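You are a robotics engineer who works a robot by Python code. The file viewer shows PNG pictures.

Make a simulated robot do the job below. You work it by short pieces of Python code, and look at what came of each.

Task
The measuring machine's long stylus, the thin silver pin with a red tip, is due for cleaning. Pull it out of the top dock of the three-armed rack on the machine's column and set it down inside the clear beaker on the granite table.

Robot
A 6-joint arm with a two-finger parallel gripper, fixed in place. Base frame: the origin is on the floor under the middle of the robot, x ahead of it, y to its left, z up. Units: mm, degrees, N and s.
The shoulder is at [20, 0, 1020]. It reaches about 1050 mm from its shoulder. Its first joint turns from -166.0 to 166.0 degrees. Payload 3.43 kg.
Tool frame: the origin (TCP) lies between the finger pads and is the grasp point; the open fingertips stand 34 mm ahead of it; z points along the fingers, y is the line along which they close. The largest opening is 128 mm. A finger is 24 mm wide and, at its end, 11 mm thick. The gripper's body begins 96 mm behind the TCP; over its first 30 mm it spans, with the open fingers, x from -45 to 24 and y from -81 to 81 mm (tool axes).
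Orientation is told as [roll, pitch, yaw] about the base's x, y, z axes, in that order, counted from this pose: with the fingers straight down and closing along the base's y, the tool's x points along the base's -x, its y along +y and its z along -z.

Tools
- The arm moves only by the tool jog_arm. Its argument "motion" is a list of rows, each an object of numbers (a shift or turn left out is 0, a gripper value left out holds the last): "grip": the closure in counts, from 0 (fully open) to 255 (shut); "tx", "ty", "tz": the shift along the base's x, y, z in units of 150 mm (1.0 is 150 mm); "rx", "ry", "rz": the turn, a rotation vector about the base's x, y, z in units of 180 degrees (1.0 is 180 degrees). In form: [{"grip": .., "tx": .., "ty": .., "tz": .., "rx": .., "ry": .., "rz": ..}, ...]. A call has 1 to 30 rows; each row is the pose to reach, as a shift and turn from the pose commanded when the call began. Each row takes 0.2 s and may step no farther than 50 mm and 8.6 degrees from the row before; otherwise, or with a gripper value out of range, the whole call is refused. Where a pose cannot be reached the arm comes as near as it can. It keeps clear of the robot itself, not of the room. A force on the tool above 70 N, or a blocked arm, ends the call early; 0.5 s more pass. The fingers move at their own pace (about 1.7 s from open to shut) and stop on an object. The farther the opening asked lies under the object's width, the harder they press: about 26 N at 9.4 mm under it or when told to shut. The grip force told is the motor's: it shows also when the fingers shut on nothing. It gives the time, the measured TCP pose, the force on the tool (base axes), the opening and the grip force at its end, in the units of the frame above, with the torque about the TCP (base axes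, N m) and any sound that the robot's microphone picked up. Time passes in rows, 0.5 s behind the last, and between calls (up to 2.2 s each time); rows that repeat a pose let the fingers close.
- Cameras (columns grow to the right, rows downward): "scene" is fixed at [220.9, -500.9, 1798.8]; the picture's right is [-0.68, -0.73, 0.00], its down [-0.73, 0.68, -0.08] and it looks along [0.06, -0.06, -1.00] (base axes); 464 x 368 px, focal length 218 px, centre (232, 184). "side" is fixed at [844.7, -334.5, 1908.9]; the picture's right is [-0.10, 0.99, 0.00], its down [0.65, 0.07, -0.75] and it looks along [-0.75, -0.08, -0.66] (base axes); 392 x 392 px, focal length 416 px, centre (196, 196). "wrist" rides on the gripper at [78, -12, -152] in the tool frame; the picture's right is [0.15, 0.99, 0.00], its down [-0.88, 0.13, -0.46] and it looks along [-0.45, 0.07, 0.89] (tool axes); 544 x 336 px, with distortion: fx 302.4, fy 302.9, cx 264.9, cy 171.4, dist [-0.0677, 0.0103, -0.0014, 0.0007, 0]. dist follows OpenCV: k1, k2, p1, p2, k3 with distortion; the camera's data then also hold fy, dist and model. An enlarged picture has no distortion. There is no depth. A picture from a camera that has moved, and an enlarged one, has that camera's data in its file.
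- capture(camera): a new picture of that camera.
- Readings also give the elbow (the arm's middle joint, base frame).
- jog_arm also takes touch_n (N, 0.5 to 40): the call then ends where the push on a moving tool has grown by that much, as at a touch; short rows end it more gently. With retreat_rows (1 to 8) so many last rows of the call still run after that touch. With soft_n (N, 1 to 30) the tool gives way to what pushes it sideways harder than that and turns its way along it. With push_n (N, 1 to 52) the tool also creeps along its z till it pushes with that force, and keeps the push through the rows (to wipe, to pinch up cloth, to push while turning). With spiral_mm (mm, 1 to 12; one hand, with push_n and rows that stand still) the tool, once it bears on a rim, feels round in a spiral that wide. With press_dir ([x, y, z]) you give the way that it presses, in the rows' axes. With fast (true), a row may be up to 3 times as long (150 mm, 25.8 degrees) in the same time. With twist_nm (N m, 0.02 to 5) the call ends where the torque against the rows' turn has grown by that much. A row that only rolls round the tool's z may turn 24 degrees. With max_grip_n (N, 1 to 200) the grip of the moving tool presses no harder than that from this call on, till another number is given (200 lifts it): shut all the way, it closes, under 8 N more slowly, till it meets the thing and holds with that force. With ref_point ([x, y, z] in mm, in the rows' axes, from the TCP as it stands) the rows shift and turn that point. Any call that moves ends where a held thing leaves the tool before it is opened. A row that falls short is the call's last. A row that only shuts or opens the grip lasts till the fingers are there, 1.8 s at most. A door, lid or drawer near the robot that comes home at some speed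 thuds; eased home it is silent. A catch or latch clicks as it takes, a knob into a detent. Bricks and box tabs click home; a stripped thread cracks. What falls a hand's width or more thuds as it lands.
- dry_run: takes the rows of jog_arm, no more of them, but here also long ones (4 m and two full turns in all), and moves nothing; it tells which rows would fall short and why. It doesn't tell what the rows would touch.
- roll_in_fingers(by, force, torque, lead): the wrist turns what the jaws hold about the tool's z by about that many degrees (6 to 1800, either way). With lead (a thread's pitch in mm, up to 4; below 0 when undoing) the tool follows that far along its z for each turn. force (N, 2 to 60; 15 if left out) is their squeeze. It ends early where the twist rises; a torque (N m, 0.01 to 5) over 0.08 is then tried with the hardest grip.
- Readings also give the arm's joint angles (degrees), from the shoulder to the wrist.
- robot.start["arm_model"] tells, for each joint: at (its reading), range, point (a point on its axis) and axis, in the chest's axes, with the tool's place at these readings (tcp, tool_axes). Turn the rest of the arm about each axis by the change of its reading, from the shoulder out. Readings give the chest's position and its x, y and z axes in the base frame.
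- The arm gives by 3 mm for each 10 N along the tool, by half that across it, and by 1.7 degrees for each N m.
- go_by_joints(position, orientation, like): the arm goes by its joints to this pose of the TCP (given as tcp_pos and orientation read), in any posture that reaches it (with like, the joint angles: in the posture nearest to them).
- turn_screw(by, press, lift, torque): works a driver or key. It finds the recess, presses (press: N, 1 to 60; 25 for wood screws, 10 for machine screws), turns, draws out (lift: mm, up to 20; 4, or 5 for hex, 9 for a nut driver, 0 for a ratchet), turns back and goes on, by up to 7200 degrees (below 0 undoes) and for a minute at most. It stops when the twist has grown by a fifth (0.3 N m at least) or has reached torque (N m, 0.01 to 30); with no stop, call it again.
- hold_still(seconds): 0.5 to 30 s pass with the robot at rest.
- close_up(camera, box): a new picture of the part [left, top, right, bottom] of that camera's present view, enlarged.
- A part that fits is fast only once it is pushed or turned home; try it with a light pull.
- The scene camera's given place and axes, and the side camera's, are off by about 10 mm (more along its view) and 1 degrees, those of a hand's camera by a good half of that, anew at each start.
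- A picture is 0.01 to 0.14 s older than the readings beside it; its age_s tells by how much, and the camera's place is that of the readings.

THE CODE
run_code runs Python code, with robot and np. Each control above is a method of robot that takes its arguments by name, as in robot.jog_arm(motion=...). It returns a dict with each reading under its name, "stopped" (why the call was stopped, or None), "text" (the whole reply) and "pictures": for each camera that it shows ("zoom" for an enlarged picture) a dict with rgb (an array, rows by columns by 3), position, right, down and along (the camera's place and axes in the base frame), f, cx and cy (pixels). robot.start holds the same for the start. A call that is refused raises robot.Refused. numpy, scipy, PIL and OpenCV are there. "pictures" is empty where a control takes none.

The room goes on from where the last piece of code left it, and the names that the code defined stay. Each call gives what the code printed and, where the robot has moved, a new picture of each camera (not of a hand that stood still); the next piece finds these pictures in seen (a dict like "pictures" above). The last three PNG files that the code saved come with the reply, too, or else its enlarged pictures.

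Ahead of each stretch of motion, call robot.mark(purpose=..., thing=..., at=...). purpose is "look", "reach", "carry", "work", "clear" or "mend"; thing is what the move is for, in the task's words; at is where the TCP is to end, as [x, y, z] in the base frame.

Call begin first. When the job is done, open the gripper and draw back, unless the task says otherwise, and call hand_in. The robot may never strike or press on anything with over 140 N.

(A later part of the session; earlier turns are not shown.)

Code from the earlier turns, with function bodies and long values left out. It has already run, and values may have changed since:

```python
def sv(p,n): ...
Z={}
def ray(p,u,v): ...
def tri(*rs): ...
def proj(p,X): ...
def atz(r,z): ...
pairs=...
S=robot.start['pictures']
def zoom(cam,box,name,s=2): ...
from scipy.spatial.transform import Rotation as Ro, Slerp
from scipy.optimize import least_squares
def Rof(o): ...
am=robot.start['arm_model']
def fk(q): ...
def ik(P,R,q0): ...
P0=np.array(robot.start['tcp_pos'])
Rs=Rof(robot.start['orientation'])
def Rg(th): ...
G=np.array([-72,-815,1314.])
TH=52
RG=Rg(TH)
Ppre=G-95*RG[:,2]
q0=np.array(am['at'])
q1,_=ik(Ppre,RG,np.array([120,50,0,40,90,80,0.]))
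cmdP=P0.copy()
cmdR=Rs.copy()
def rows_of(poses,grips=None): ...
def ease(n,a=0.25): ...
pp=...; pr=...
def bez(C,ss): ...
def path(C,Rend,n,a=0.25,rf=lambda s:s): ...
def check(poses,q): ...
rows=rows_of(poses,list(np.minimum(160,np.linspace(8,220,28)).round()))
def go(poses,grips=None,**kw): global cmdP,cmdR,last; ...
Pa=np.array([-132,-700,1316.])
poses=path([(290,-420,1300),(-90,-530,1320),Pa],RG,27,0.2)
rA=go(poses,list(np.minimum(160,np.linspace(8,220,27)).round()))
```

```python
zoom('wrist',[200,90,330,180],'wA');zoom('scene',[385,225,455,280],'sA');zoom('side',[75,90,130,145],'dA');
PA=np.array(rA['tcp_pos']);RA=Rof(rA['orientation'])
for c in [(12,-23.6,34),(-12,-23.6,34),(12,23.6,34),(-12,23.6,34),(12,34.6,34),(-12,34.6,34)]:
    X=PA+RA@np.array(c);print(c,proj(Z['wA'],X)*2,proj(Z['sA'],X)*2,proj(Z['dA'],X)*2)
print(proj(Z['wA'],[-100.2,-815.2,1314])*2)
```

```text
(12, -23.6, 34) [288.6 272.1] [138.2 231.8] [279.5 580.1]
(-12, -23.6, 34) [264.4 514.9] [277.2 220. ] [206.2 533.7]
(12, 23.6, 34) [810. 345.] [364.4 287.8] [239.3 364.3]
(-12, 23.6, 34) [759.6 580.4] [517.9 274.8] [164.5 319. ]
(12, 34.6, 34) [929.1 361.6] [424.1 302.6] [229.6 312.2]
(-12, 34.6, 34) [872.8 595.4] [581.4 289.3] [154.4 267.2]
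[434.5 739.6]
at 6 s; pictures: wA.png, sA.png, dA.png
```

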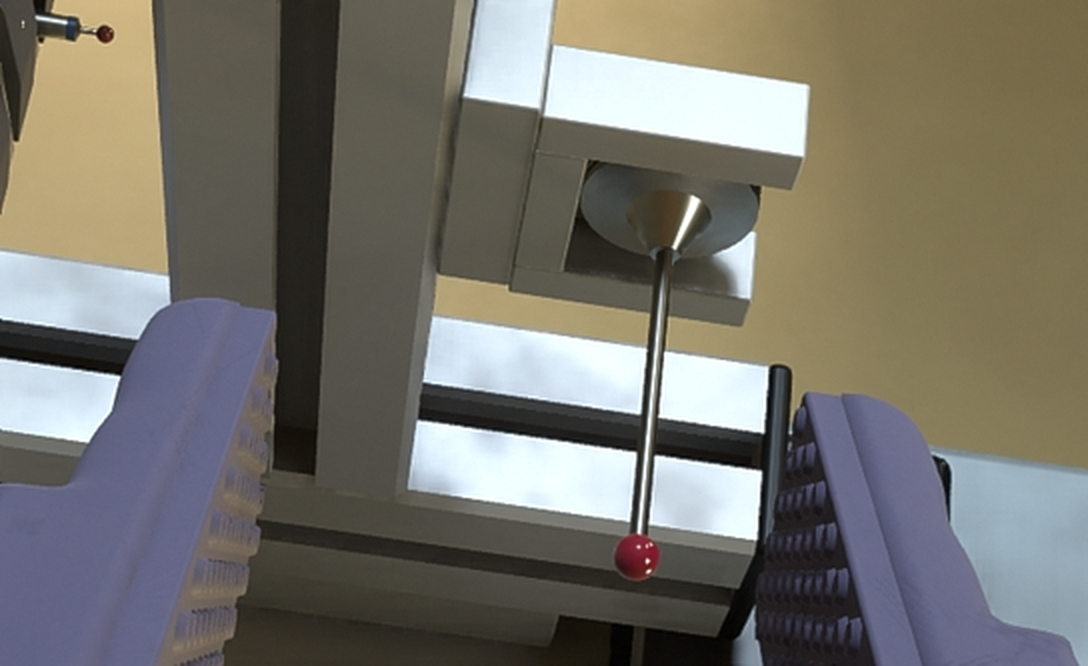

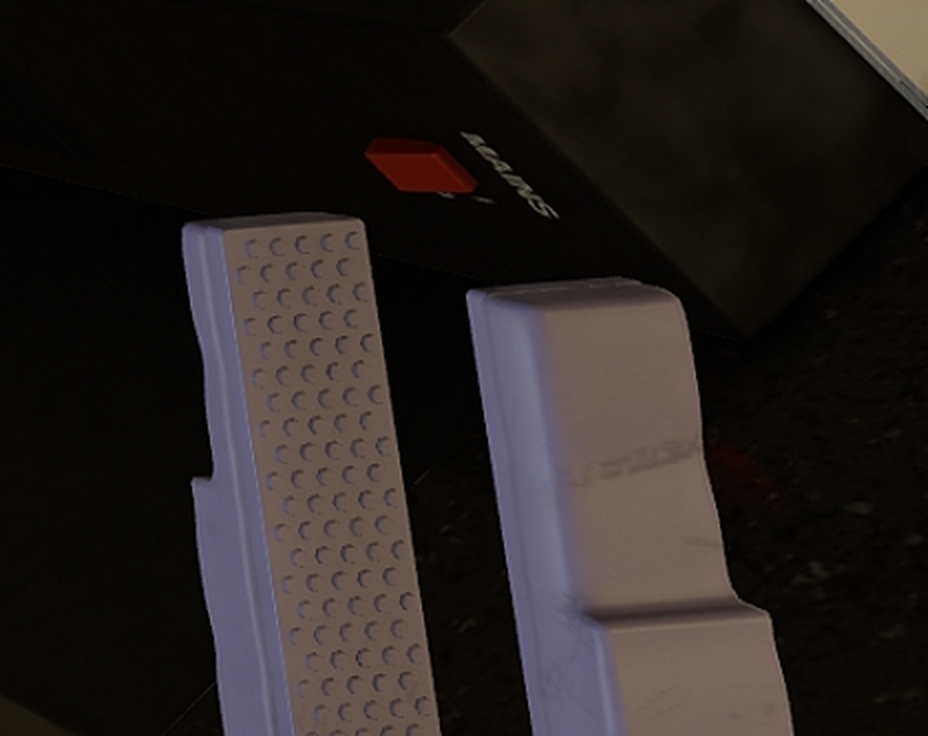

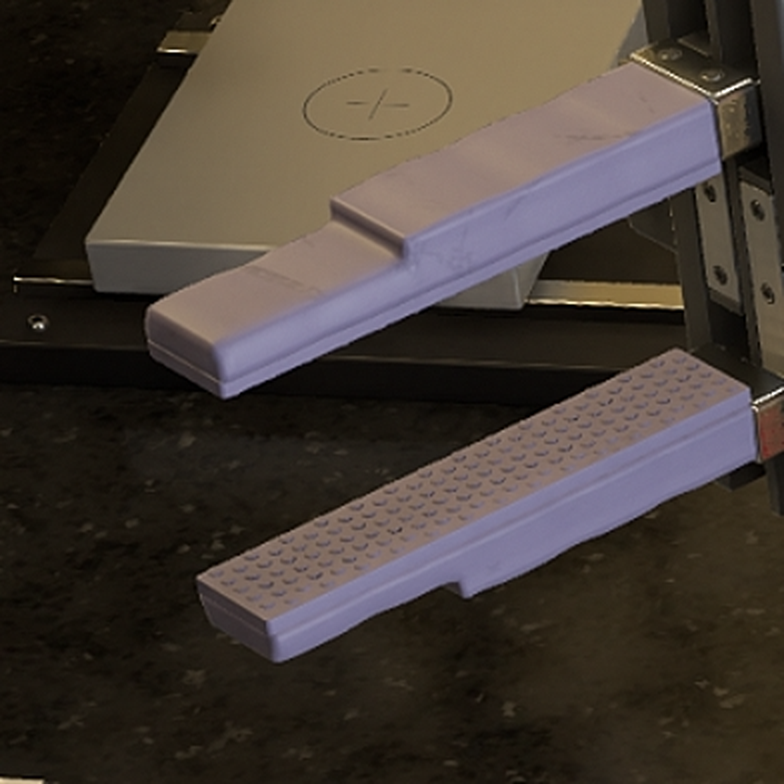

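```python
def T(P,R,c): return P+R@np.array(c,float)
# observation: (cam, picture, uv in picture px, point or name)
obs=[]
def add(cam,p,uv,X,s=2,sig=0.5): obs.append((cam,p,np.array(uv,float)/s,X,sig))
for c,a,b in [((12,-24.3,34),(224,229),(270,623)),((-12,-24.3,34),(364,220),(195,578)),((12,24.3,34),(466,291),(225,399)),((-12,24.3,34),(622,277),(150,355))]:
    add('scene',Z['sA'],a,T(PA,RA,c));add('side',Z['dA'],b,T(PA,RA,c))
add('wrist',Z['wA'],(275,310),T(PA,RA,(12,-24.3,34)));add('wrist',Z['wA'],(805,392),T(PA,RA,(12,24.3,34)))
for c,a in [((-12,-64.7,34),(140,671)),((12,64.7,34),(659,634)),((-12,64.7,34),(680,713))]: add('side',Z['a'],a,T(P0,Rs,c),sig=1)
for c,a in [((12,64.7,34),(490,460)),((12,-75,34),(795,182)),((-12,-75,34),(755,126))]: add('scene',Z['b'],a,T(P0,Rs,c),sig=1.2)
for c,a in [((12,-64.7,34),(350,248)),((-12,-64.7,34),(350,308)),((12,64.7,34),(703,302)),((-12,64.7,34),(686,356))]: add('wrist',Z['c'],a,T(P0,Rs,c),sig=.7)
for k,(a,b) in pairs.items(): add('side',Z[0],a,k);add('scene',Z[1],b,k)
for k,a in {'tip':(636,556),'cheekA +x+y':(809,85),'cheekA -x+y':(804,156),'cheekB -x+y':(751,298),'cheekB -x-y':(742,326)}.items(): add('wrist',Z['wA'],a,k)
add('side',Z[2],(343,702),'spout',sig=1.5);add('scene',Z[3],(338,190),'spout',sig=1.5)
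add('side',Z[2],(395,538),'rim',sig=1.5);add('scene',Z[3],(465,333),'rim',sig=1.5)
for k,(a,b) in {'ins1':((301,941),(836,548)),'ins2':((55,921),(961,432)),'green':((661,739),(815,872)),'knob':((652,876),(718,767))}.items():
    add('side',S['side'],a,k,3,2);add('scene',S['scene'],b,k,3,2)
CI={'scene':0,'side':1,'wrist':2}
def corr(cam,p,x):
    c=x[6*CI[cam]:6*CI[cam]+6];M=np.stack([p['right'],p['down'],p['along']],1)
    M2=M@Ro.from_rotvec(np.radians(c[3:])).as_matrix()
    q={k:v for k,v in p.items() if k!='rgb'};q.update(position=p['position']+M@c[:3],right=M2[:,0],down=M2[:,1],along=M2[:,2]);return q
def ba():
    global XC,PT
    names=sorted({o[3] for o in obs if isinstance(o[3],str)})
    x0=np.r_[np.zeros(18),np.concatenate([tri(*[ray(o[1],*o[2]) for o in obs if isinstance(o[3],str) and o[3]==n])[0] for n in names])]
    pri=np.array([8,8,14,.8,.8,.8]*2+[4,4,7,.5,.5,.5])
    def f(x):
        r=[x[:18]/pri]
        for cam,p,uv,X,sig in obs:
            if isinstance(X,str): i=18+3*names.index(X);X=x[i:i+3]
            q=corr(cam,p,x);r.append((proj(q,X)-uv)*((X-q['position'])@q['along'])/q['f']/sig)
        return np.concatenate(r)
    s=least_squares(f,x0);XC=s.x[:18];sd=np.sqrt(np.diag(np.linalg.inv(s.jac.T@s.jac)))
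    PT={n:s.x[18+3*i:21+3*i] for i,n in enumerate(names)}
    print(XC.reshape(3,6),'rms',np.sqrt(np.mean(s.fun**2)),np.abs(s.fun).max())
    for i,n in enumerate(names): print(n,PT[n],sd[18+3*i:21+3*i])
ba()
def cray(cam,p,u,v,s=2): return ray(corr(cam,p,XC),u/s,v/s)
print('hub end',tri(cray('wrist',Z['wA'],664,252),cray('scene',Z[1],480,383)))
print('ball dia',46/2/Z['wA']['f']*np.linalg.norm(PT['tip']-Z['wA']['position']),'disc',178/2/Z['wA']['f']*((np.array([-35,-805,1325])-Z['wA']['position'])@Z['wA']['along']))
```

```text
[[ 0.   3.   5.3  0.1 -0.8  0.1]
 [-0.3 -3.4 -1.7  0.   0.   0.7]
 [ 1.6  0.4 -3.7  0.8 -0.  -0.7]] rms 0.5834373856848524 2.481872303961047
base +x+y [  12.1 -772.2 1317. ] [1.  0.8 1.2]
base +x-y [  12.7 -813.4 1317.6] [1.  0.8 1.3]
cheekA +x+y [ -13.3 -772.3 1352. ] [0.7 0.5 0.7]
cheekA +x-y [ -12.9 -779.4 1352.1] [1.1 0.8 1.2]
cheekA -x+y [ -24.8 -772.2 1351.9] [0.7 0.5 0.6]
cheekB +x+y [ -12.9 -807.2 1352.3] [1.1 0.8 1.2]
cheekB +x-y [ -13.3 -813.9 1352.2] [1.1 0.9 1.2]
cheekB -x+y [ -24.6 -806.8 1352.2] [0.7 0.5 0.7]
cheekB -x-y [ -24.7 -813.8 1352.1] [0.7 0.5 0.7]
green [-181.7 -352.3  776. ] [5.1 2.1 7.5]
ins1 [ 148.9 -706.2  799.5] [3.1 2.3 6. ]
ins2 [ 147.4 -970.4  798.1] [3.1 3.4 6.2]
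knob [  31.3 -352.1  792.1] [3.6 1.9 6.3]
rim [ 371.7 -682.   892.4] [1.9 1.7 4.1]
screw [  -1.4 -792.9 1318.8] [1.  0.8 1.2]
spout [ 409.8 -682.2  894.4] [1.9 1.7 4.1]
tip [ -76.  -793.4 1337.1] [0.6 0.5 0.5]
hub end (array([ -28.9, -793.1, 1337.3]), [0.2, 0.2])
ball dia 5.882542806500097 disc 24.892918365695785
at 6 s; pictures: none, as the robot has not moved
```

```python
G=np.array([-46,-793.3,1337.0]);Pg=G-26*RG[:,2]
robot.mark(purpose='reach',thing='long stylus in the top dock',at=[float(x) for x in Pg])
poses=path([(-125,-725,1337),(-95,-755,1337),Pg],RG,10,0.4)
rB=go(poses,list(np.linspace(160,198,10).round()))
zoom('wrist',[200,80,330,180],'wB');zoom('scene',[385,165,455,220],'sB');zoom('side',[25,100,90,165],'dB');
```

```text
time: 9.2
tcp_pos: [-67.5, -777.8, 1338.8]
orientation: [90.1, 0.0, -128.0]
contact_force: [-0.1, 0.0, -0.5]
torque: [0.01, 0.0, 0.0]
opening: 28.1
gripper_force: 0.1
joint angles: [114.6, 39.3, 0.0, 51.2, 90.2, 76.6, -0.5]
elbow: [-95.6, -257.1, 1303.8]
joints allow a turn about the tool's z of: [170.0, -170.0]
chest position: [0.3, 0.8, 1018.4]
chest axes: [[1.0, 0.0, 0.0001], [0.0, 1.0, 0.0001], [-0.0001, -0.0001, 1.0]]
at 9 s; pictures: scene, wrist, side, wB.png, sB.png, dB.png
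```

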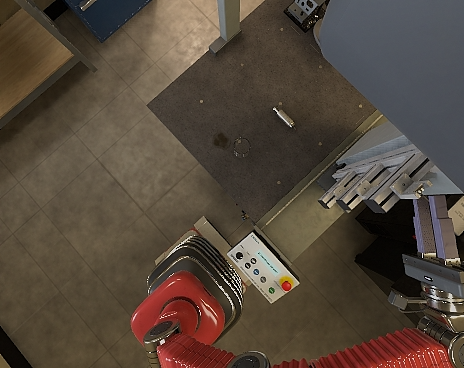

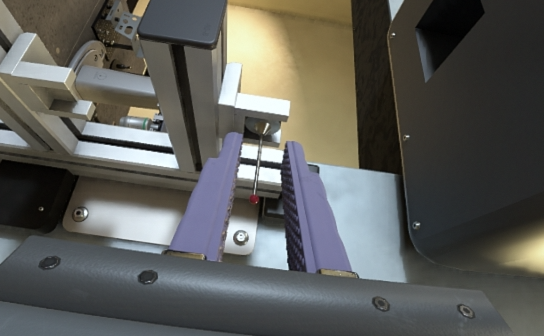

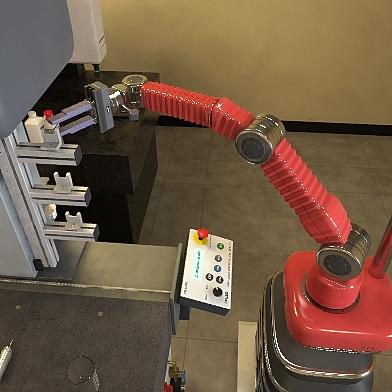

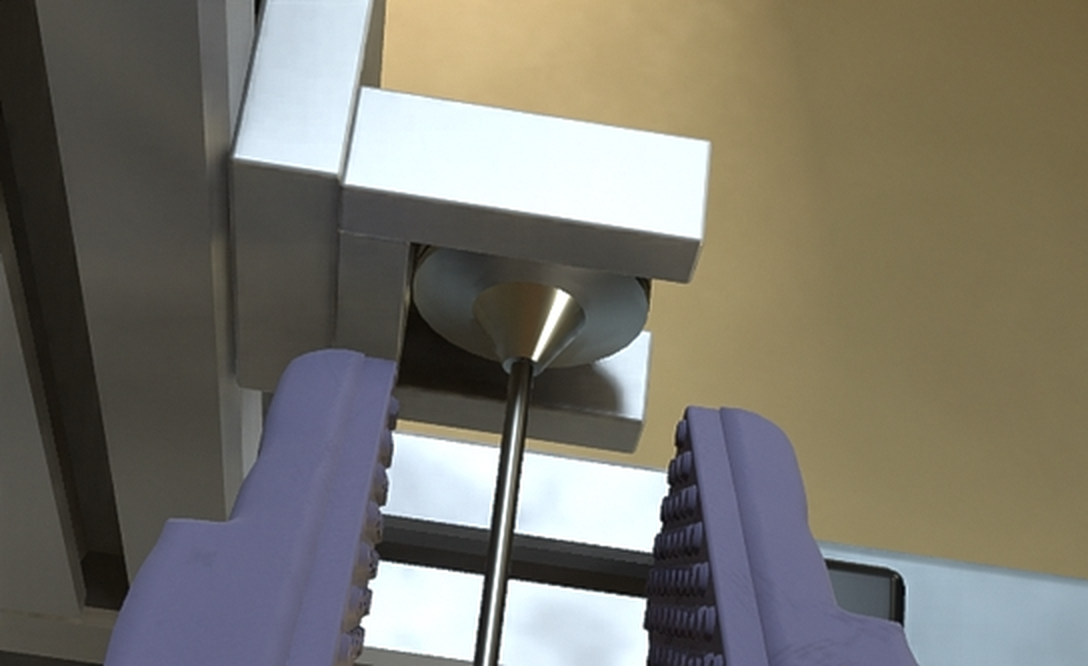

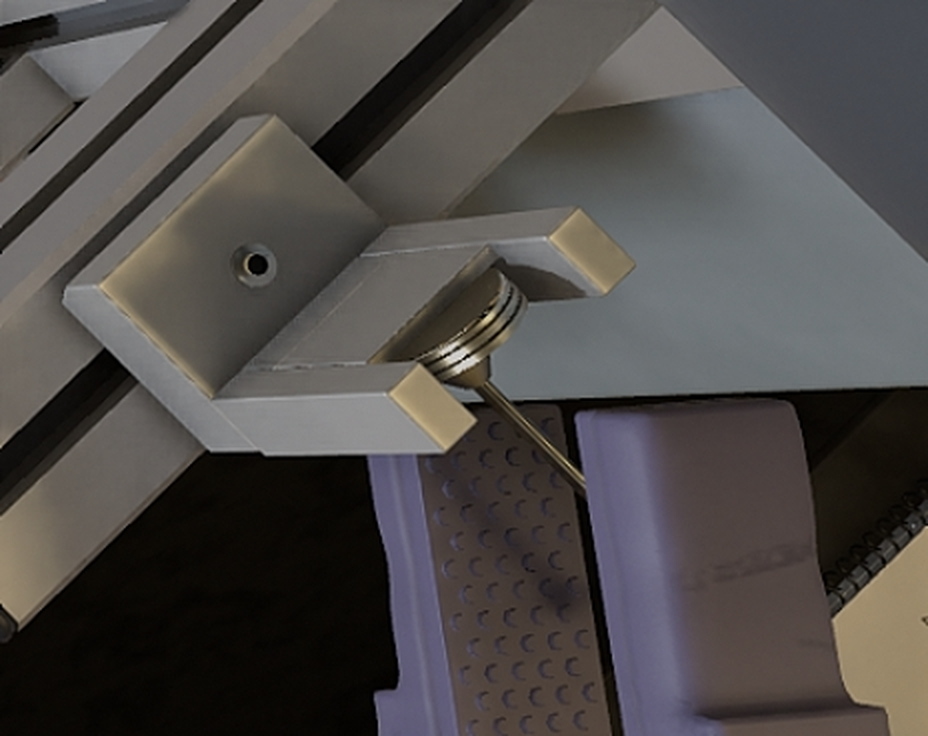

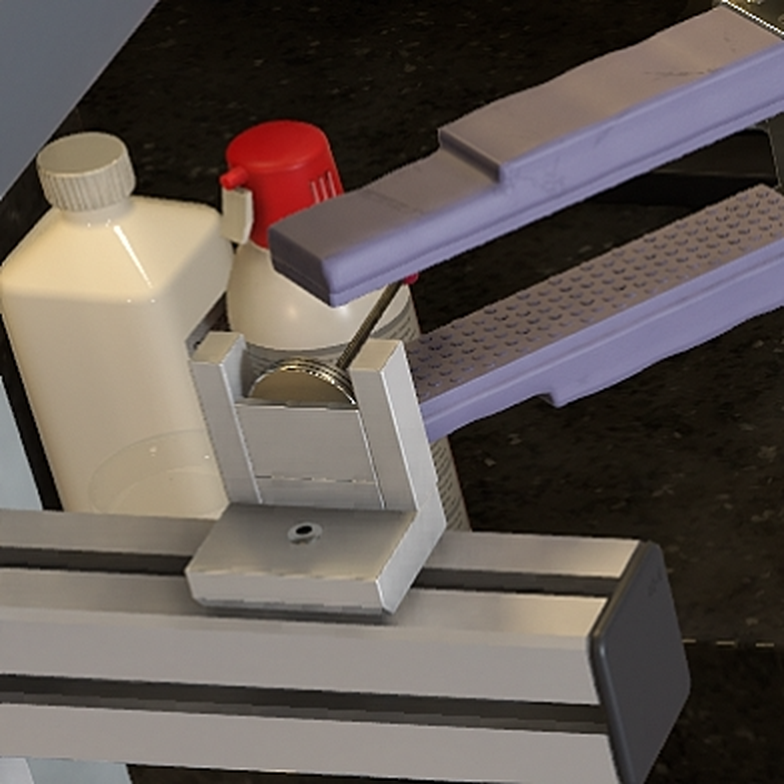

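```python
PB=np.array(rB['tcp_pos']);RB=Rof(rB['orientation'])
p=zoom('wrist',[180,110,350,215],'wB2')
im=p['rgb'].astype(int);m=(im[...,0]>im[...,1]*2+10)&(im[...,0]>im[...,2]*1.6)
ys,xs=np.nonzero(m);bu,bv=(xs.min()+xs.max()+1)/2,(ys.min()+ys.max()+1)/2;print(bu,bv,xs.max()-xs.min())
add('wrist',p,(bu,bv),'tip',1)
add('wrist',Z['wB'],(397,360),T(PB,RB,(12,-14.7,34)));add('wrist',Z['wB'],(687,406),T(PB,RB,(12,14.7,34)))
add('scene',Z['sB'],(575,412),T(PB,RB,(12,14.7,34)));add('scene',Z['sB'],(561,405),T(PB,RB,(-12,-14.7,34)))
add('side',Z['dB'],(334,307),T(PB,RB,(12,14.7,34)));add('side',Z['dB'],(271,270),T(PB,RB,(-12,14.7,34)))
for k,a in {'cheekA +x+y':(711,141),'cheekA -x+y':(703,239),'cheekB -x+y':(644,420),'cheekB -x-y':(634,452)}.items(): add('wrist',Z['wB'],a,k)
add('wrist',Z['wB'],(521,362),'hub');add('wrist',Z['wA'],(664,252),'hub');add('scene',Z[1],(478,381),'hub')
ba()
for k in ['tip','hub']: print(k,RB.T@(PT[k]-PB))
```

```text
238.5 281.5 26
[[ 4.5  4.8  4.7  0.3 -1.1  0.2]
 [ 0.8 -4.4 -1.2 -0.  -0.   0.7]
 [ 2.8 -5.1 -4.  -0.5 -0.4 -0.7]] rms 0.8024844388701712 3.7779195351925736
base +x+y [  10.7 -772.8 1316.2] [0.9 0.7 1.1]
base +x-y [  11.3 -814.  1316.8] [0.9 0.8 1.1]
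cheekA +x+y [ -14.8 -772.8 1351.2] [0.4 0.4 0.4]
cheekA +x-y [ -14.3 -779.8 1351.4] [1.  0.7 1.1]
cheekA -x+y [ -26.2 -772.7 1351.1] [0.4 0.4 0.4]
cheekB +x+y [ -14.4 -807.6 1351.5] [1.  0.8 1.1]
cheekB +x-y [ -14.7 -814.4 1351.4] [1.  0.8 1.1]
cheekB -x+y [ -26.3 -807.4 1351.2] [0.4 0.4 0.4]
cheekB -x-y [ -26.5 -814.4 1351.2] [0.4 0.4 0.4]
green [-177.  -352.9  780. ] [4.5 1.9 7.1]
hub [ -30.  -793.7 1336.5] [0.4 0.5 0.4]
ins1 [ 150.9 -705.8  802.3] [2.6 2.2 5.8]
ins2 [ 149.2 -969.3  800.6] [2.7 3.3 6. ]
knob [  34.2 -352.6  795.2] [3.1 1.7 6.1]
rim [ 372.7 -682.1  894.4] [1.5 1.5 3.8]
screw [  -2.7 -793.3 1318.1] [0.9 0.7 1.1]
spout [ 410.7 -682.3  896.5] [1.5 1.5 3.8]
tip [ -76.8 -793.4 1336.8] [0.4 0.4 0.3]
tip [-18.   -2.    2.2]
hub [10.5 -2.4 39.3]
at 9 s; pictures: wB2.png
```

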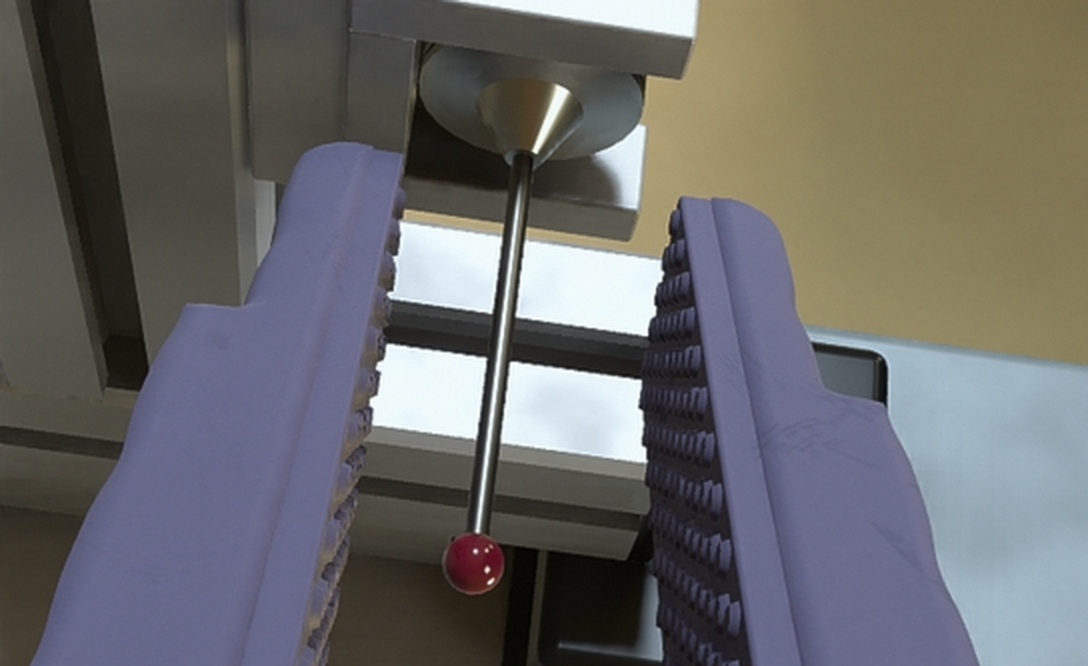

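```python
Pg2=cmdP+np.array([0.6,0.3,-2.2])
robot.mark(purpose='reach',thing='long stylus in the top dock',at=[float(x) for x in Pg2])
rC=go([((cmdP+Pg2)/2,RG),(Pg2,RG),(Pg2,RG)],[210,225,255])
zoom('wrist',[180,90,350,215],'wC');
```

```text
time: 10.2
tcp_pos: [-67.5, -776.4, 1337.1]
orientation: [90.1, 0.0, -128.0]
contact_force: [-0.6, -0.6, 1.2]
torque: [0.0, 0.02, -0.02]
opening: 0.9
gripper_force: 25.6
joint angles: [114.6, 39.0, 0.0, 51.9, 90.4, 76.6, -1.1]
elbow: [-94.8, -256.5, 1300.3]
joints allow a turn about the tool's z of: [170.0, -170.0]
chest position: [0.3, 0.9, 1018.4]
chest axes: [[1.0, 0.0, 0.0001], [0.0, 1.0, 0.0], [-0.0001, 0.0, 1.0]]
at 10 s; pictures: scene, wrist, side, wC.png
```

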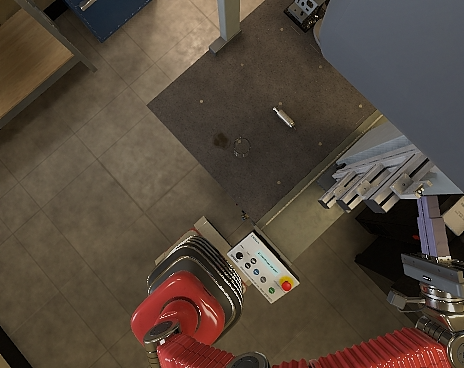

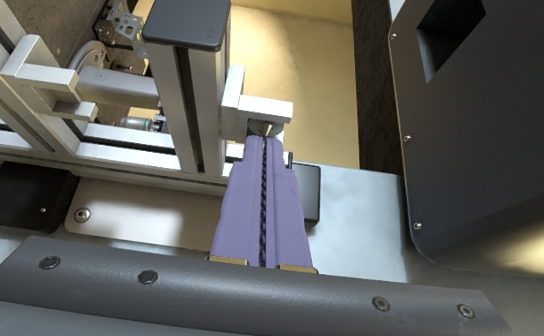

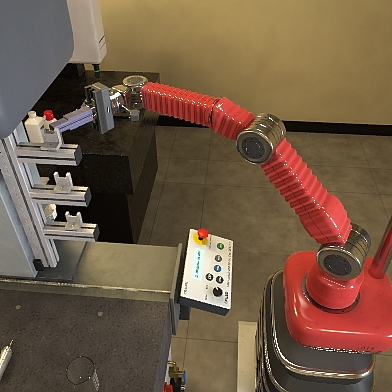

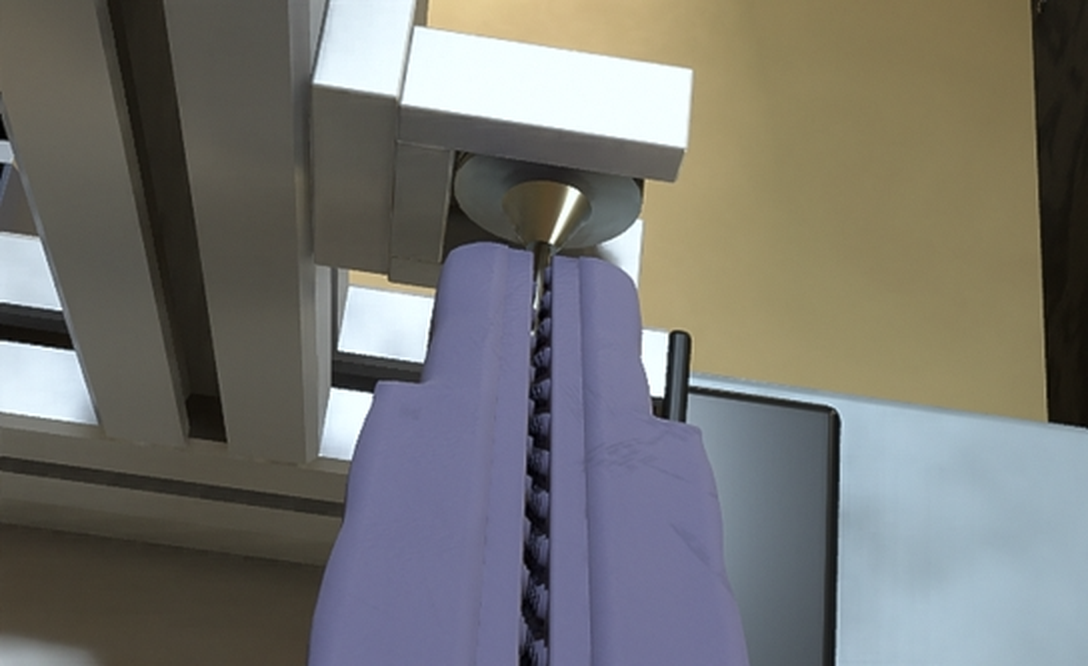

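```python
Pp=cmdP+np.array([-22,0,0.3])
robot.mark(purpose='work',thing='long stylus, out of the top dock',at=[float(x) for x in Pp])
rD=go(path([Pp],RG,8,0.35),touch_n=20)
zoom('wrist',[180,70,350,195],'wD');zoom('scene',[394,170,464,225],'sD');zoom('side',[25,100,90,165],'dD');
```

```text
time: 12.2
tcp_pos: [-88.8, -776.8, 1337.2]
orientation: [90.1, 0.0, -128.0]
contact_force: [0.2, -0.8, -0.6]
torque: [0.0, -0.01, -0.01]
opening: 0.8
gripper_force: 25.8
joint angles: [116.2, 41.0, 0.0, 48.4, 90.0, 78.2, 0.5]
elbow: [-109.2, -262.2, 1293.3]
joints allow a turn about the tool's z of: [170.0, -170.0]
chest position: [0.2, 0.8, 1018.4]
chest axes: [[1.0, 0.0, 0.0002], [0.0, 1.0, 0.0001], [-0.0002, -0.0001, 1.0]]
heard: pop
at 12 s; pictures: scene, wrist, side, wD.png, sD.png, dD.png
```

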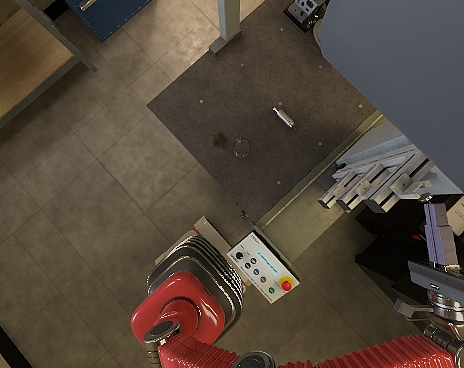

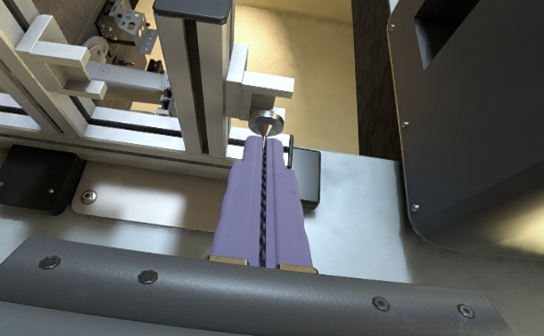

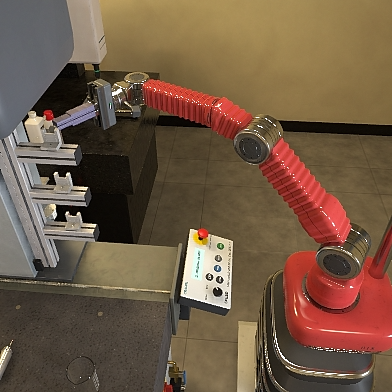

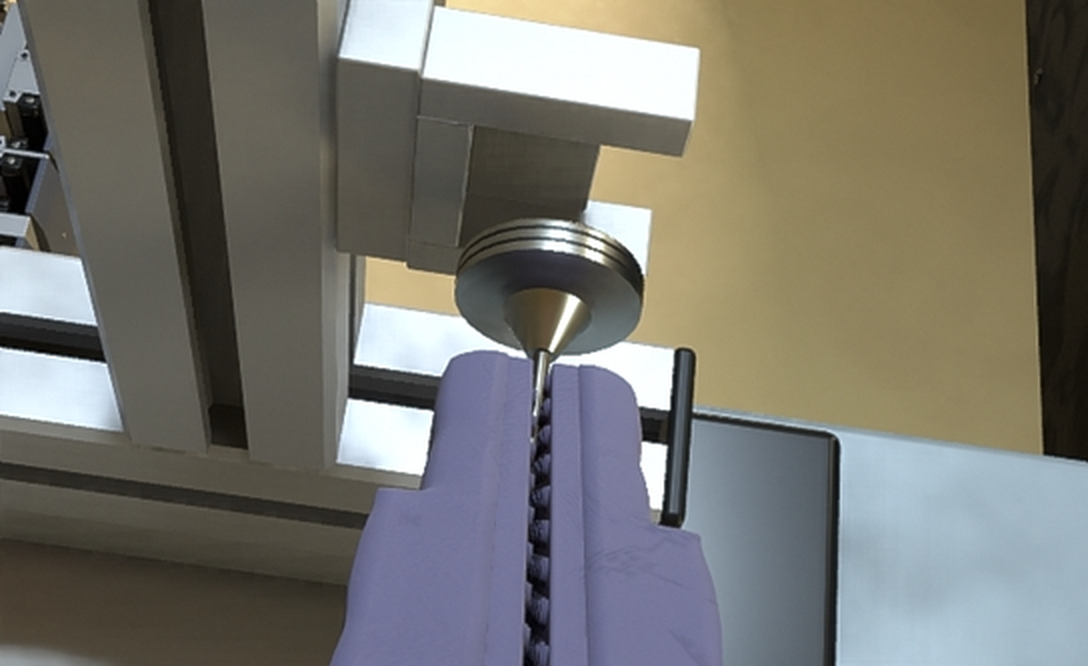

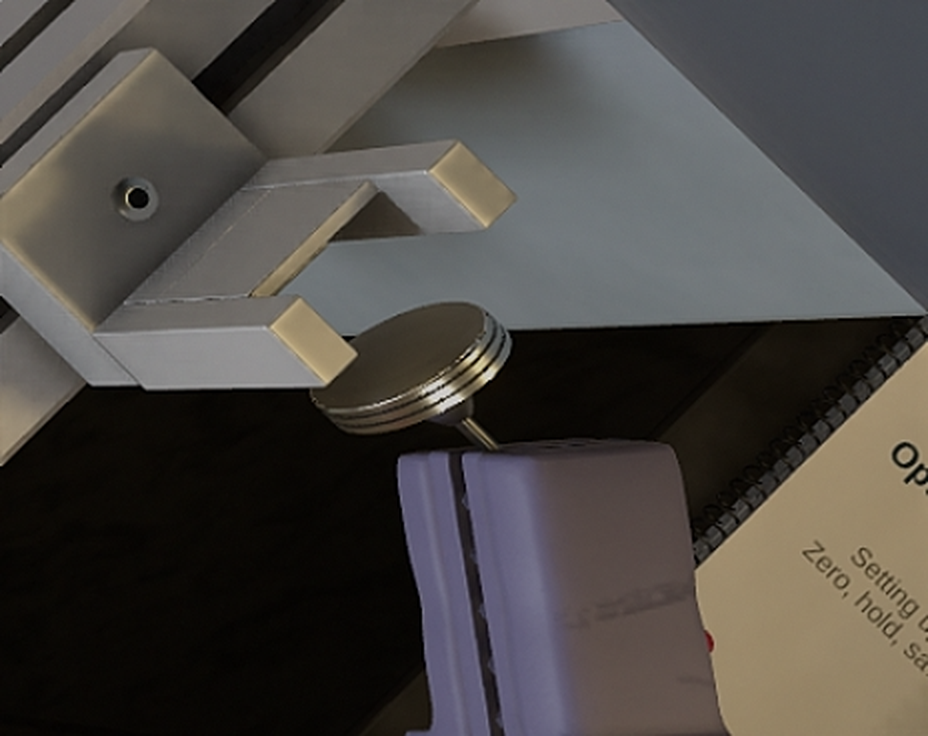

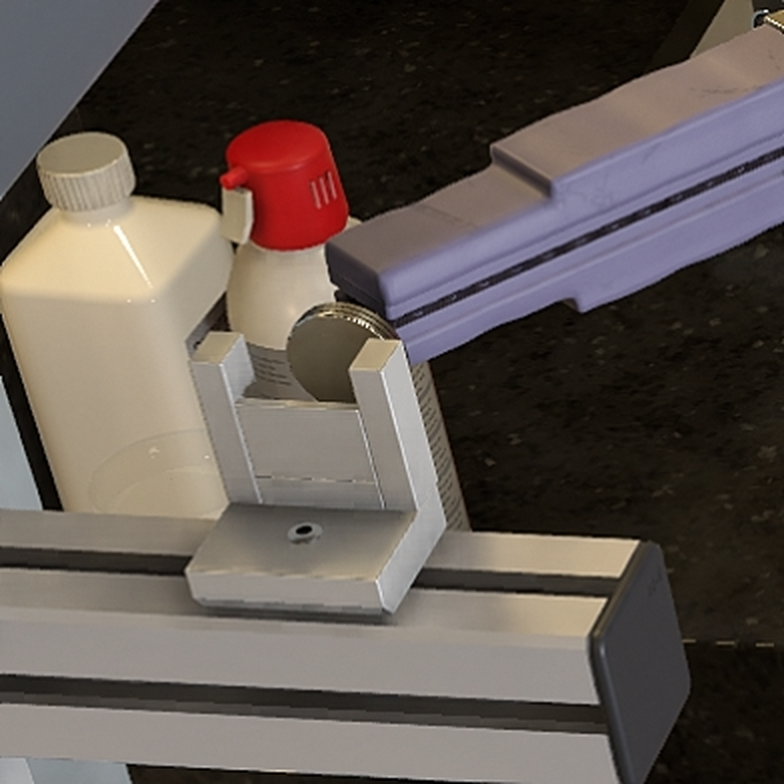

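```python
PC=np.array(rC['tcp_pos']);RC=Rof(rC['orientation'])
ball_t=RC.T@(PT['tip']-PC);s_t=RC.T@np.array([1.,0,0]);disc_t=ball_t+60.3*s_t;print(ball_t,disc_t)
rimobs=[('scene',Z[3],uv) for uv in [(465,163),(560,190),(620,255),(637,335),(608,430),(540,491),(470,503),(385,484),(315,420),(292,340)]]+[('side',Z[2],uv) for uv in [(415,388),(490,403),(541,455),(551,510),(530,590),(470,652),(245,620),(239,555),(262,490),(330,415)]]
def fitrim():
    def f(x): return [np.linalg.norm(atz(cray(c,p,*uv),x[2])[:2]-x[:2])-x[3] for c,p,uv in rimobs]
    s=least_squares(f,[372,-682,894,34]);print('rim',s.x,s.fun);return s.x
rim=fitrim()
# finger outline in the wrist picture, on the plane x_t=12
PD=np.array(rD['tcp_pos']);RD=Rof(rD['orientation'])
for uv in [(437,385),(638,405),(378,490),(700,535),(347,605),(718,640)]:
    o,d=cray('wrist',Z['wD'],*uv);o=RD.T@(o-PD);d=RD.T@d;print(o+d*(11-o[0])/d[0])
def Rb(az,beta):
    a,b=np.radians(az),np.radians(beta);u=np.array([np.cos(a),np.sin(a),0]);w=np.array([0,0,-1.])
    x=u*np.cos(b)+w*np.sin(b);z=-u*np.sin(b)+w*np.cos(b);return np.stack([x,np.cross(z,x),z],1),u
RK,uK=Rb(110,9)
Ph=np.r_[rim[:2],985]-3*uK
poses=path([(-130,-540,1355),(300,-520,1320),Ph+[0,0,170],Ph],RK,30,0.25,lambda s:(s-0.04)/0.9)
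check(poses,np.array(rD['joint angles']))
```

```text
[-19.1  -0.3   3.1] [18.  -0.4 50.6]
rim [ 372.5 -681.9  895.5   34.7] [ 0.2  0.3  0.2 -0.3 -0.2  0.4 -0.5 -0.5 -0.3 -0.4  0.2  0.1  0.3  0.1
  0.7  0.1  0.3 -0.4 -0.7  0.5]
[ 11.  -13.   22.6]
[11.  11.4 25.7]
[ 11.  -17.   -7.5]
[11.  16.6 -7.1]
[ 11.  -17.3 -31.1]
[ 11.   16.7 -28.1]
[ -88.3 -774.7 1335.3] tip [ -61.5 -795.7 1335.3] wr [-286.1 -620.2 1335.3] q [116.3  40.9   0.   49.1  90.   78.3   0. ] 0.0 2.3 0.0
[ -89.3 -768.  1335.8] tip [ -62.5 -788.9 1335.8] wr [-287.1 -613.5 1335.8] q [116.6  39.6   0.   51.2  90.2  78.6  -0.8] 0.0 6.9 0.0
[ -90.3 -756.6 1336.7] tip [ -63.5 -777.5 1336.7] wr [-288.1 -602.1 1336.7] q [117.1  37.5   0.   54.6  90.4  79.1  -2.1] 0.0 11.4 0.0
[ -90.3 -740.6 1337.8] tip [ -63.4 -761.4 1337.4] wr [-288.9 -587.2 1340.5] q [117.7  35.    0.   58.3  89.9  80.   -3.6] 0.0 16.0 0.8
[ -87.6 -720.2 1338.8] tip [ -60.4 -740.5 1337.1] wr [-288.9 -570.8 1351.7] q [118.4  32.3   0.   61.1  87.5  81.7  -4.9] 0.0 20.6 3.0
[ -80.1 -696.2 1339.5] tip [ -52.5 -715.8 1336.1] wr [-283.8 -551.8 1364.7] q [118.8  28.9   0.   64.6  84.6  83.2  -6.5] 0.0 25.1 3.6
[ -65.4 -670.4 1339.1] tip [ -37.6 -689.2 1333.7] wr [-270.9 -532.  1379.2] q [118.7  24.9   0.   68.7  81.1  84.2  -8.4] 0.0 29.7 4.3
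[ -42.2 -645.3 1336.9] tip [ -14.3 -663.1 1329.2] wr [-248.3 -514.  1394.1] q [117.6  20.6   0.   73.   77.1  84.4 -10.2] 0.0 34.3 4.9
[ -14.4 -625.6 1333. ] tip [  13.4 -642.4 1322.9] wr [-219.5 -501.4 1407.2] q [115.5  16.8   0.   76.4  73.   83.6 -11.4] 0.0 34.3 4.9
[  16.  -610.8 1327.3] tip [  43.5 -626.7 1314.9] wr [-186.5 -493.9 1418.5] q [112.7  13.7   0.   79.   68.9  82.2 -12. ] 0.0 34.3 4.9
[  47.9 -600.3 1320. ] tip [  74.8 -615.2 1305.4] wr [-150.5 -490.6 1427.7] q [109.2  11.3   0.   80.8  64.6  80.2 -12. ] 0.0 34.3 4.9
[  80.3 -593.5 1311.1] tip [ 106.4 -607.4 1294.3] wr [-112.3 -490.9 1435. ] q [105.1   9.7   0.   81.8  60.   78.  -11.2] 0.0 34.3 4.9
[ 112.8 -589.8 1300.6] tip [ 138.  -602.8 1281.7] wr [ -72.7 -494.3 1440.2] q [100.6   9.    0.   82.   55.3  75.7  -9.9] 0.0 34.3 4.9
[ 145.  -589.  1288.6] tip [ 168.9 -601.1 1267.7] wr [ -31.9 -500.4 1443. ] q [96.   9.   0.  81.6 50.3 73.5 -8. ] 0.0 34.3 4.9
[ 176.4 -590.8 1274.8] tip [ 199.  -601.9 1252. ] wr [   9.5 -508.9 1443.4] q [91.2  9.9  0.  80.4 45.1 71.6 -5.7] 0.0 34.3 4.9
[ 206.7 -594.9 1259.3] tip [ 227.8 -605.2 1234.6] wr [  51.1 -519.4 1441.1] q [86.6 11.6  0.  78.5 39.7 70.2 -3.1] 0.0 34.3 4.9
[ 235.6 -601.1 1241.8] tip [ 255.  -610.5 1215.5] wr [  92.5 -531.7 1436. ] q [82.3 14.1  0.  76.  34.3 69.4 -0.5] 0.0 34.3 4.9
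[ 262.8 -609.2 1222.4] tip [ 280.3 -617.8 1194.6] wr [ 133.3 -545.5 1427.8] q [78.3 17.2  0.  72.9 29.  69.2  2. ] 0.0 34.3 4.9
[ 287.7 -618.9 1200.8] tip [ 303.3 -626.8 1171.7] wr [ 172.9 -560.5 1416.3] q [74.8 21.   0.  69.2 23.9 69.7  4.2] 0.0 34.3 4.9
[ 310.  -629.7 1177.1] tip [ 323.5 -637.  1146.8] wr [ 210.8 -576.2 1401.4] q [71.7 25.2  0.  65.1 19.1 70.7  6. ] 0.0 34.3 4.9
[ 329.3 -641.3 1151.2] tip [ 340.6 -648.  1119.8] wr [ 246.5 -592.3 1383. ] q [69.1 29.8  0.  60.5 14.5 72.2  7.3] 0.0 34.3 4.9
[ 345.3 -653.1 1123.2] tip [ 354.2 -659.2 1091. ] wr [ 279.5 -608.  1361.2] q [66.9 34.7  0.  55.8 10.2 74.   8.1] 0.0 34.3 4.9
[ 357.6 -664.2 1093.2] tip [ 364.2 -669.9 1060.3] wr [ 309.4 -622.5 1335.9] q [65.1 39.7  0.  51.1  6.2 75.9  8.3] 0.0 34.3 4.9
[ 365.4 -672.7 1065.7] tip [ 369.8 -678.1 1032.4] wr [ 332.8 -633.5 1311.5] q [63.8 43.8  0.  47.3  2.8 77.4  8.2] 0.0 29.8 4.3
[ 369.8 -678.6 1041.6] tip [ 372.4 -683.7 1008.1] wr [ 350.6 -641.  1289.1] q [62.8 47.1  0.  44.7 -0.  78.5  7.9] 0.0 25.2 3.6
[ 372.1 -682.1 1021.5] tip [ 373.9 -687.1  987.9] wr [ 358.7 -645.2 1269.4] q [62.4 48.8  0.  44.5 -1.2 77.8  7.8] 0.0 20.6 1.6
[ 373.1 -683.9 1005.6] tip [ 374.9 -688.9  972. ] wr [ 359.7 -647.  1253.5] q [62.4 49.2  0.  46.  -1.2 75.9  7.9] 0.0 16.0 0.0
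[ 373.5 -684.6  994.2] tip [ 375.3 -689.6  960.6] wr [ 360.  -647.7 1242.1] q [62.4 49.4  0.  47.2 -1.2 74.5  7.9] 0.0 11.4 0.0
[ 373.5 -684.7  987.3] tip [ 375.4 -689.7  953.7] wr [ 360.1 -647.8 1235.2] q [62.4 49.5  0.  48.  -1.2 73.5  7.9] 0.0 6.9 0.0
[ 373.5 -684.7  985. ] tip [ 375.4 -689.7  951.4] wr [ 360.1 -647.9 1232.9] q [62.4 49.5  0.  48.3 -1.3 73.2  7.9] 0.0 2.3 0.0
at 12 s; pictures: none, as the robot has not moved
```

```python
print(robot.dry_run(motion=rows_of(poses))['text'])
robot.mark(purpose='carry',thing='long stylus, to the clear beaker',at=[float(x) for x in Ph])
rE=go(poses)
zoom('wrist',[170,90,370,240],'wE');zoom('side',[40,300,130,392],'dE');zoom('scene',[205,105,280,175],'sE');
```

```text
every row is in reach
time: 18.9
tcp_pos: [373.6, -685.8, 986.4]
orientation: [0.0, -8.9, -70.0]
contact_force: [-0.2, 0.5, 0.3]
torque: [-0.03, 0.02, -0.03]
opening: 1.3
gripper_force: 26.4
joint angles: [62.3, 49.5, 0.0, 48.1, -1.3, 73.6, 7.9]
elbow: [176.4, -289.1, 1251.1]
joints allow a turn about the tool's z of: [160.0, -180.0]
chest position: [0.7, 0.8, 1018.4]
chest axes: [[1.0, 0.0, -0.0003], [0.0, 1.0, 0.0001], [0.0003, -0.0001, 1.0]]
at 19 s; pictures: scene, wrist, side, wE.png, dE.png, sE.png
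```

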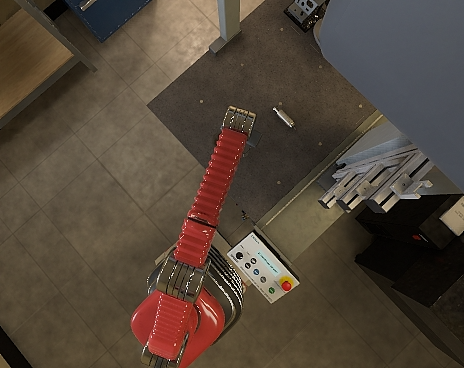

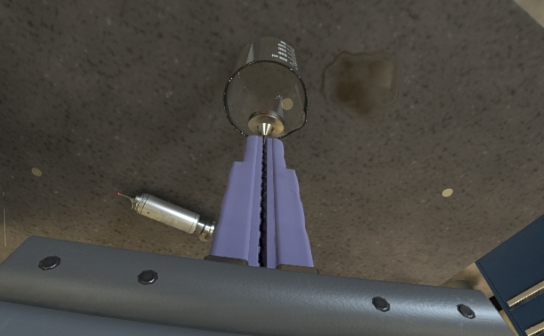

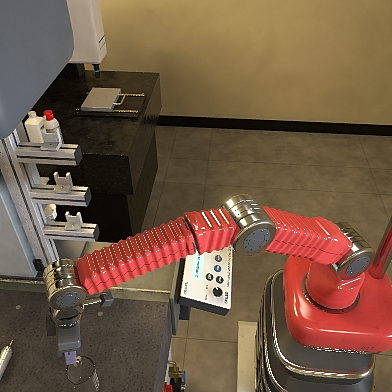

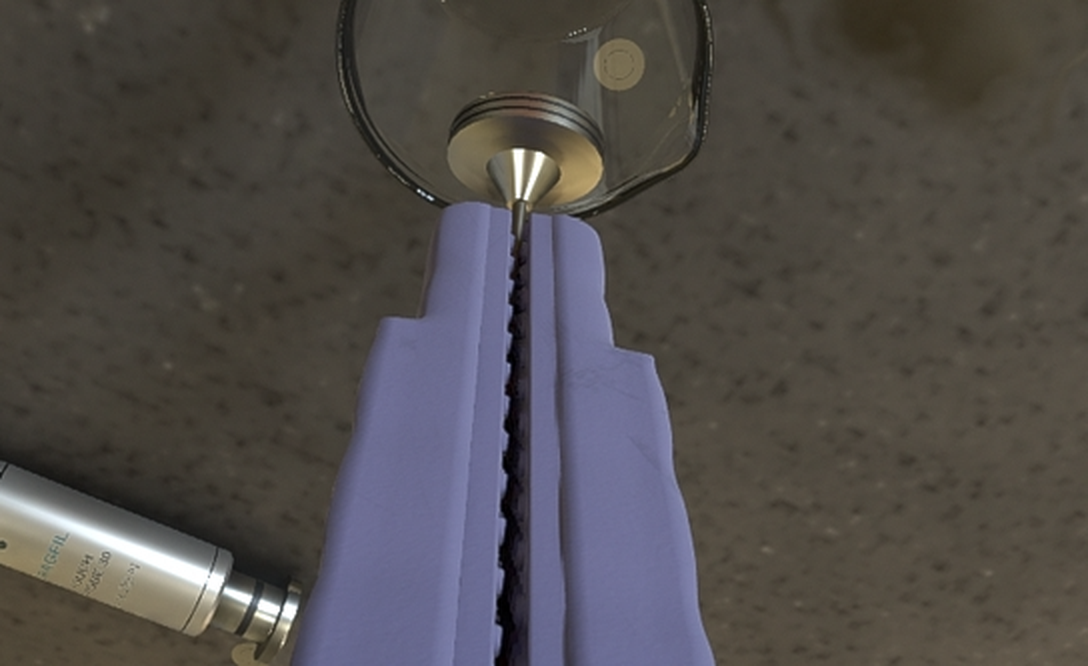

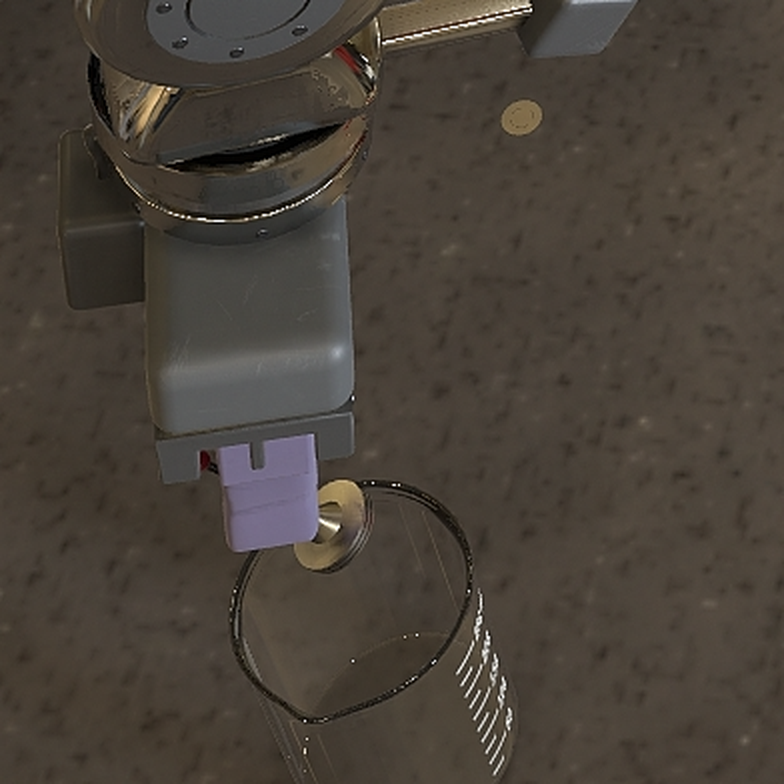

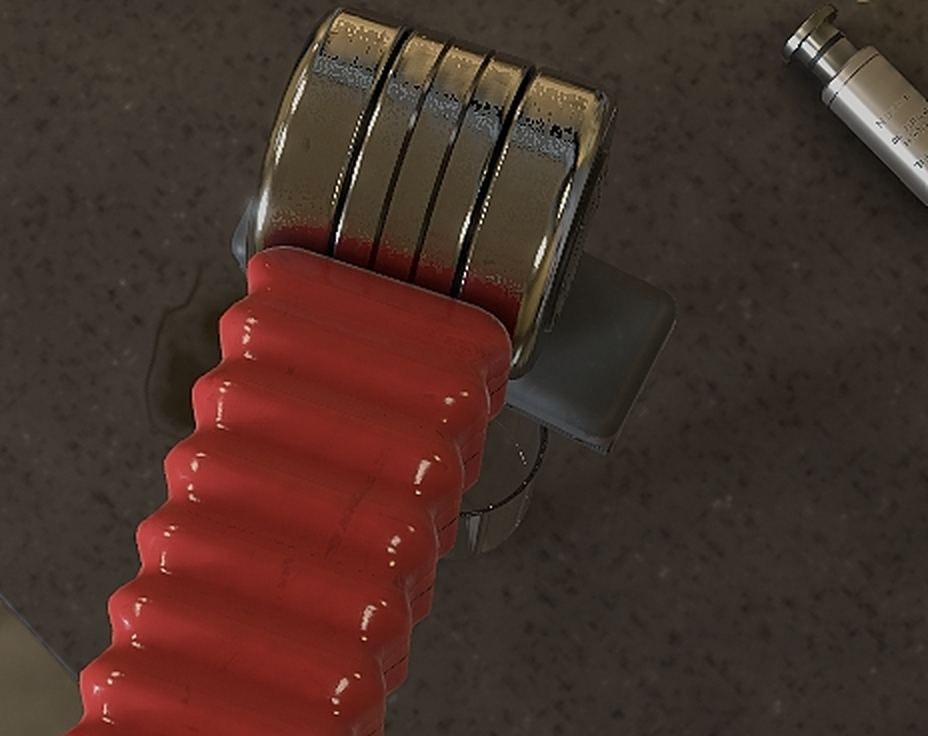

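```python
PE=np.array(rE['tcp_pos']);RE=Rof(rE['orientation'])
zoom('wrist',[180,30,360,145],'wE2');zoom('wrist',[0,0,544,336],'wE3');zoom('side',[52,338,102,388],'dE2');
```

```text
at 19 s; pictures: wE2.png, wE3.png, dE2.png
```

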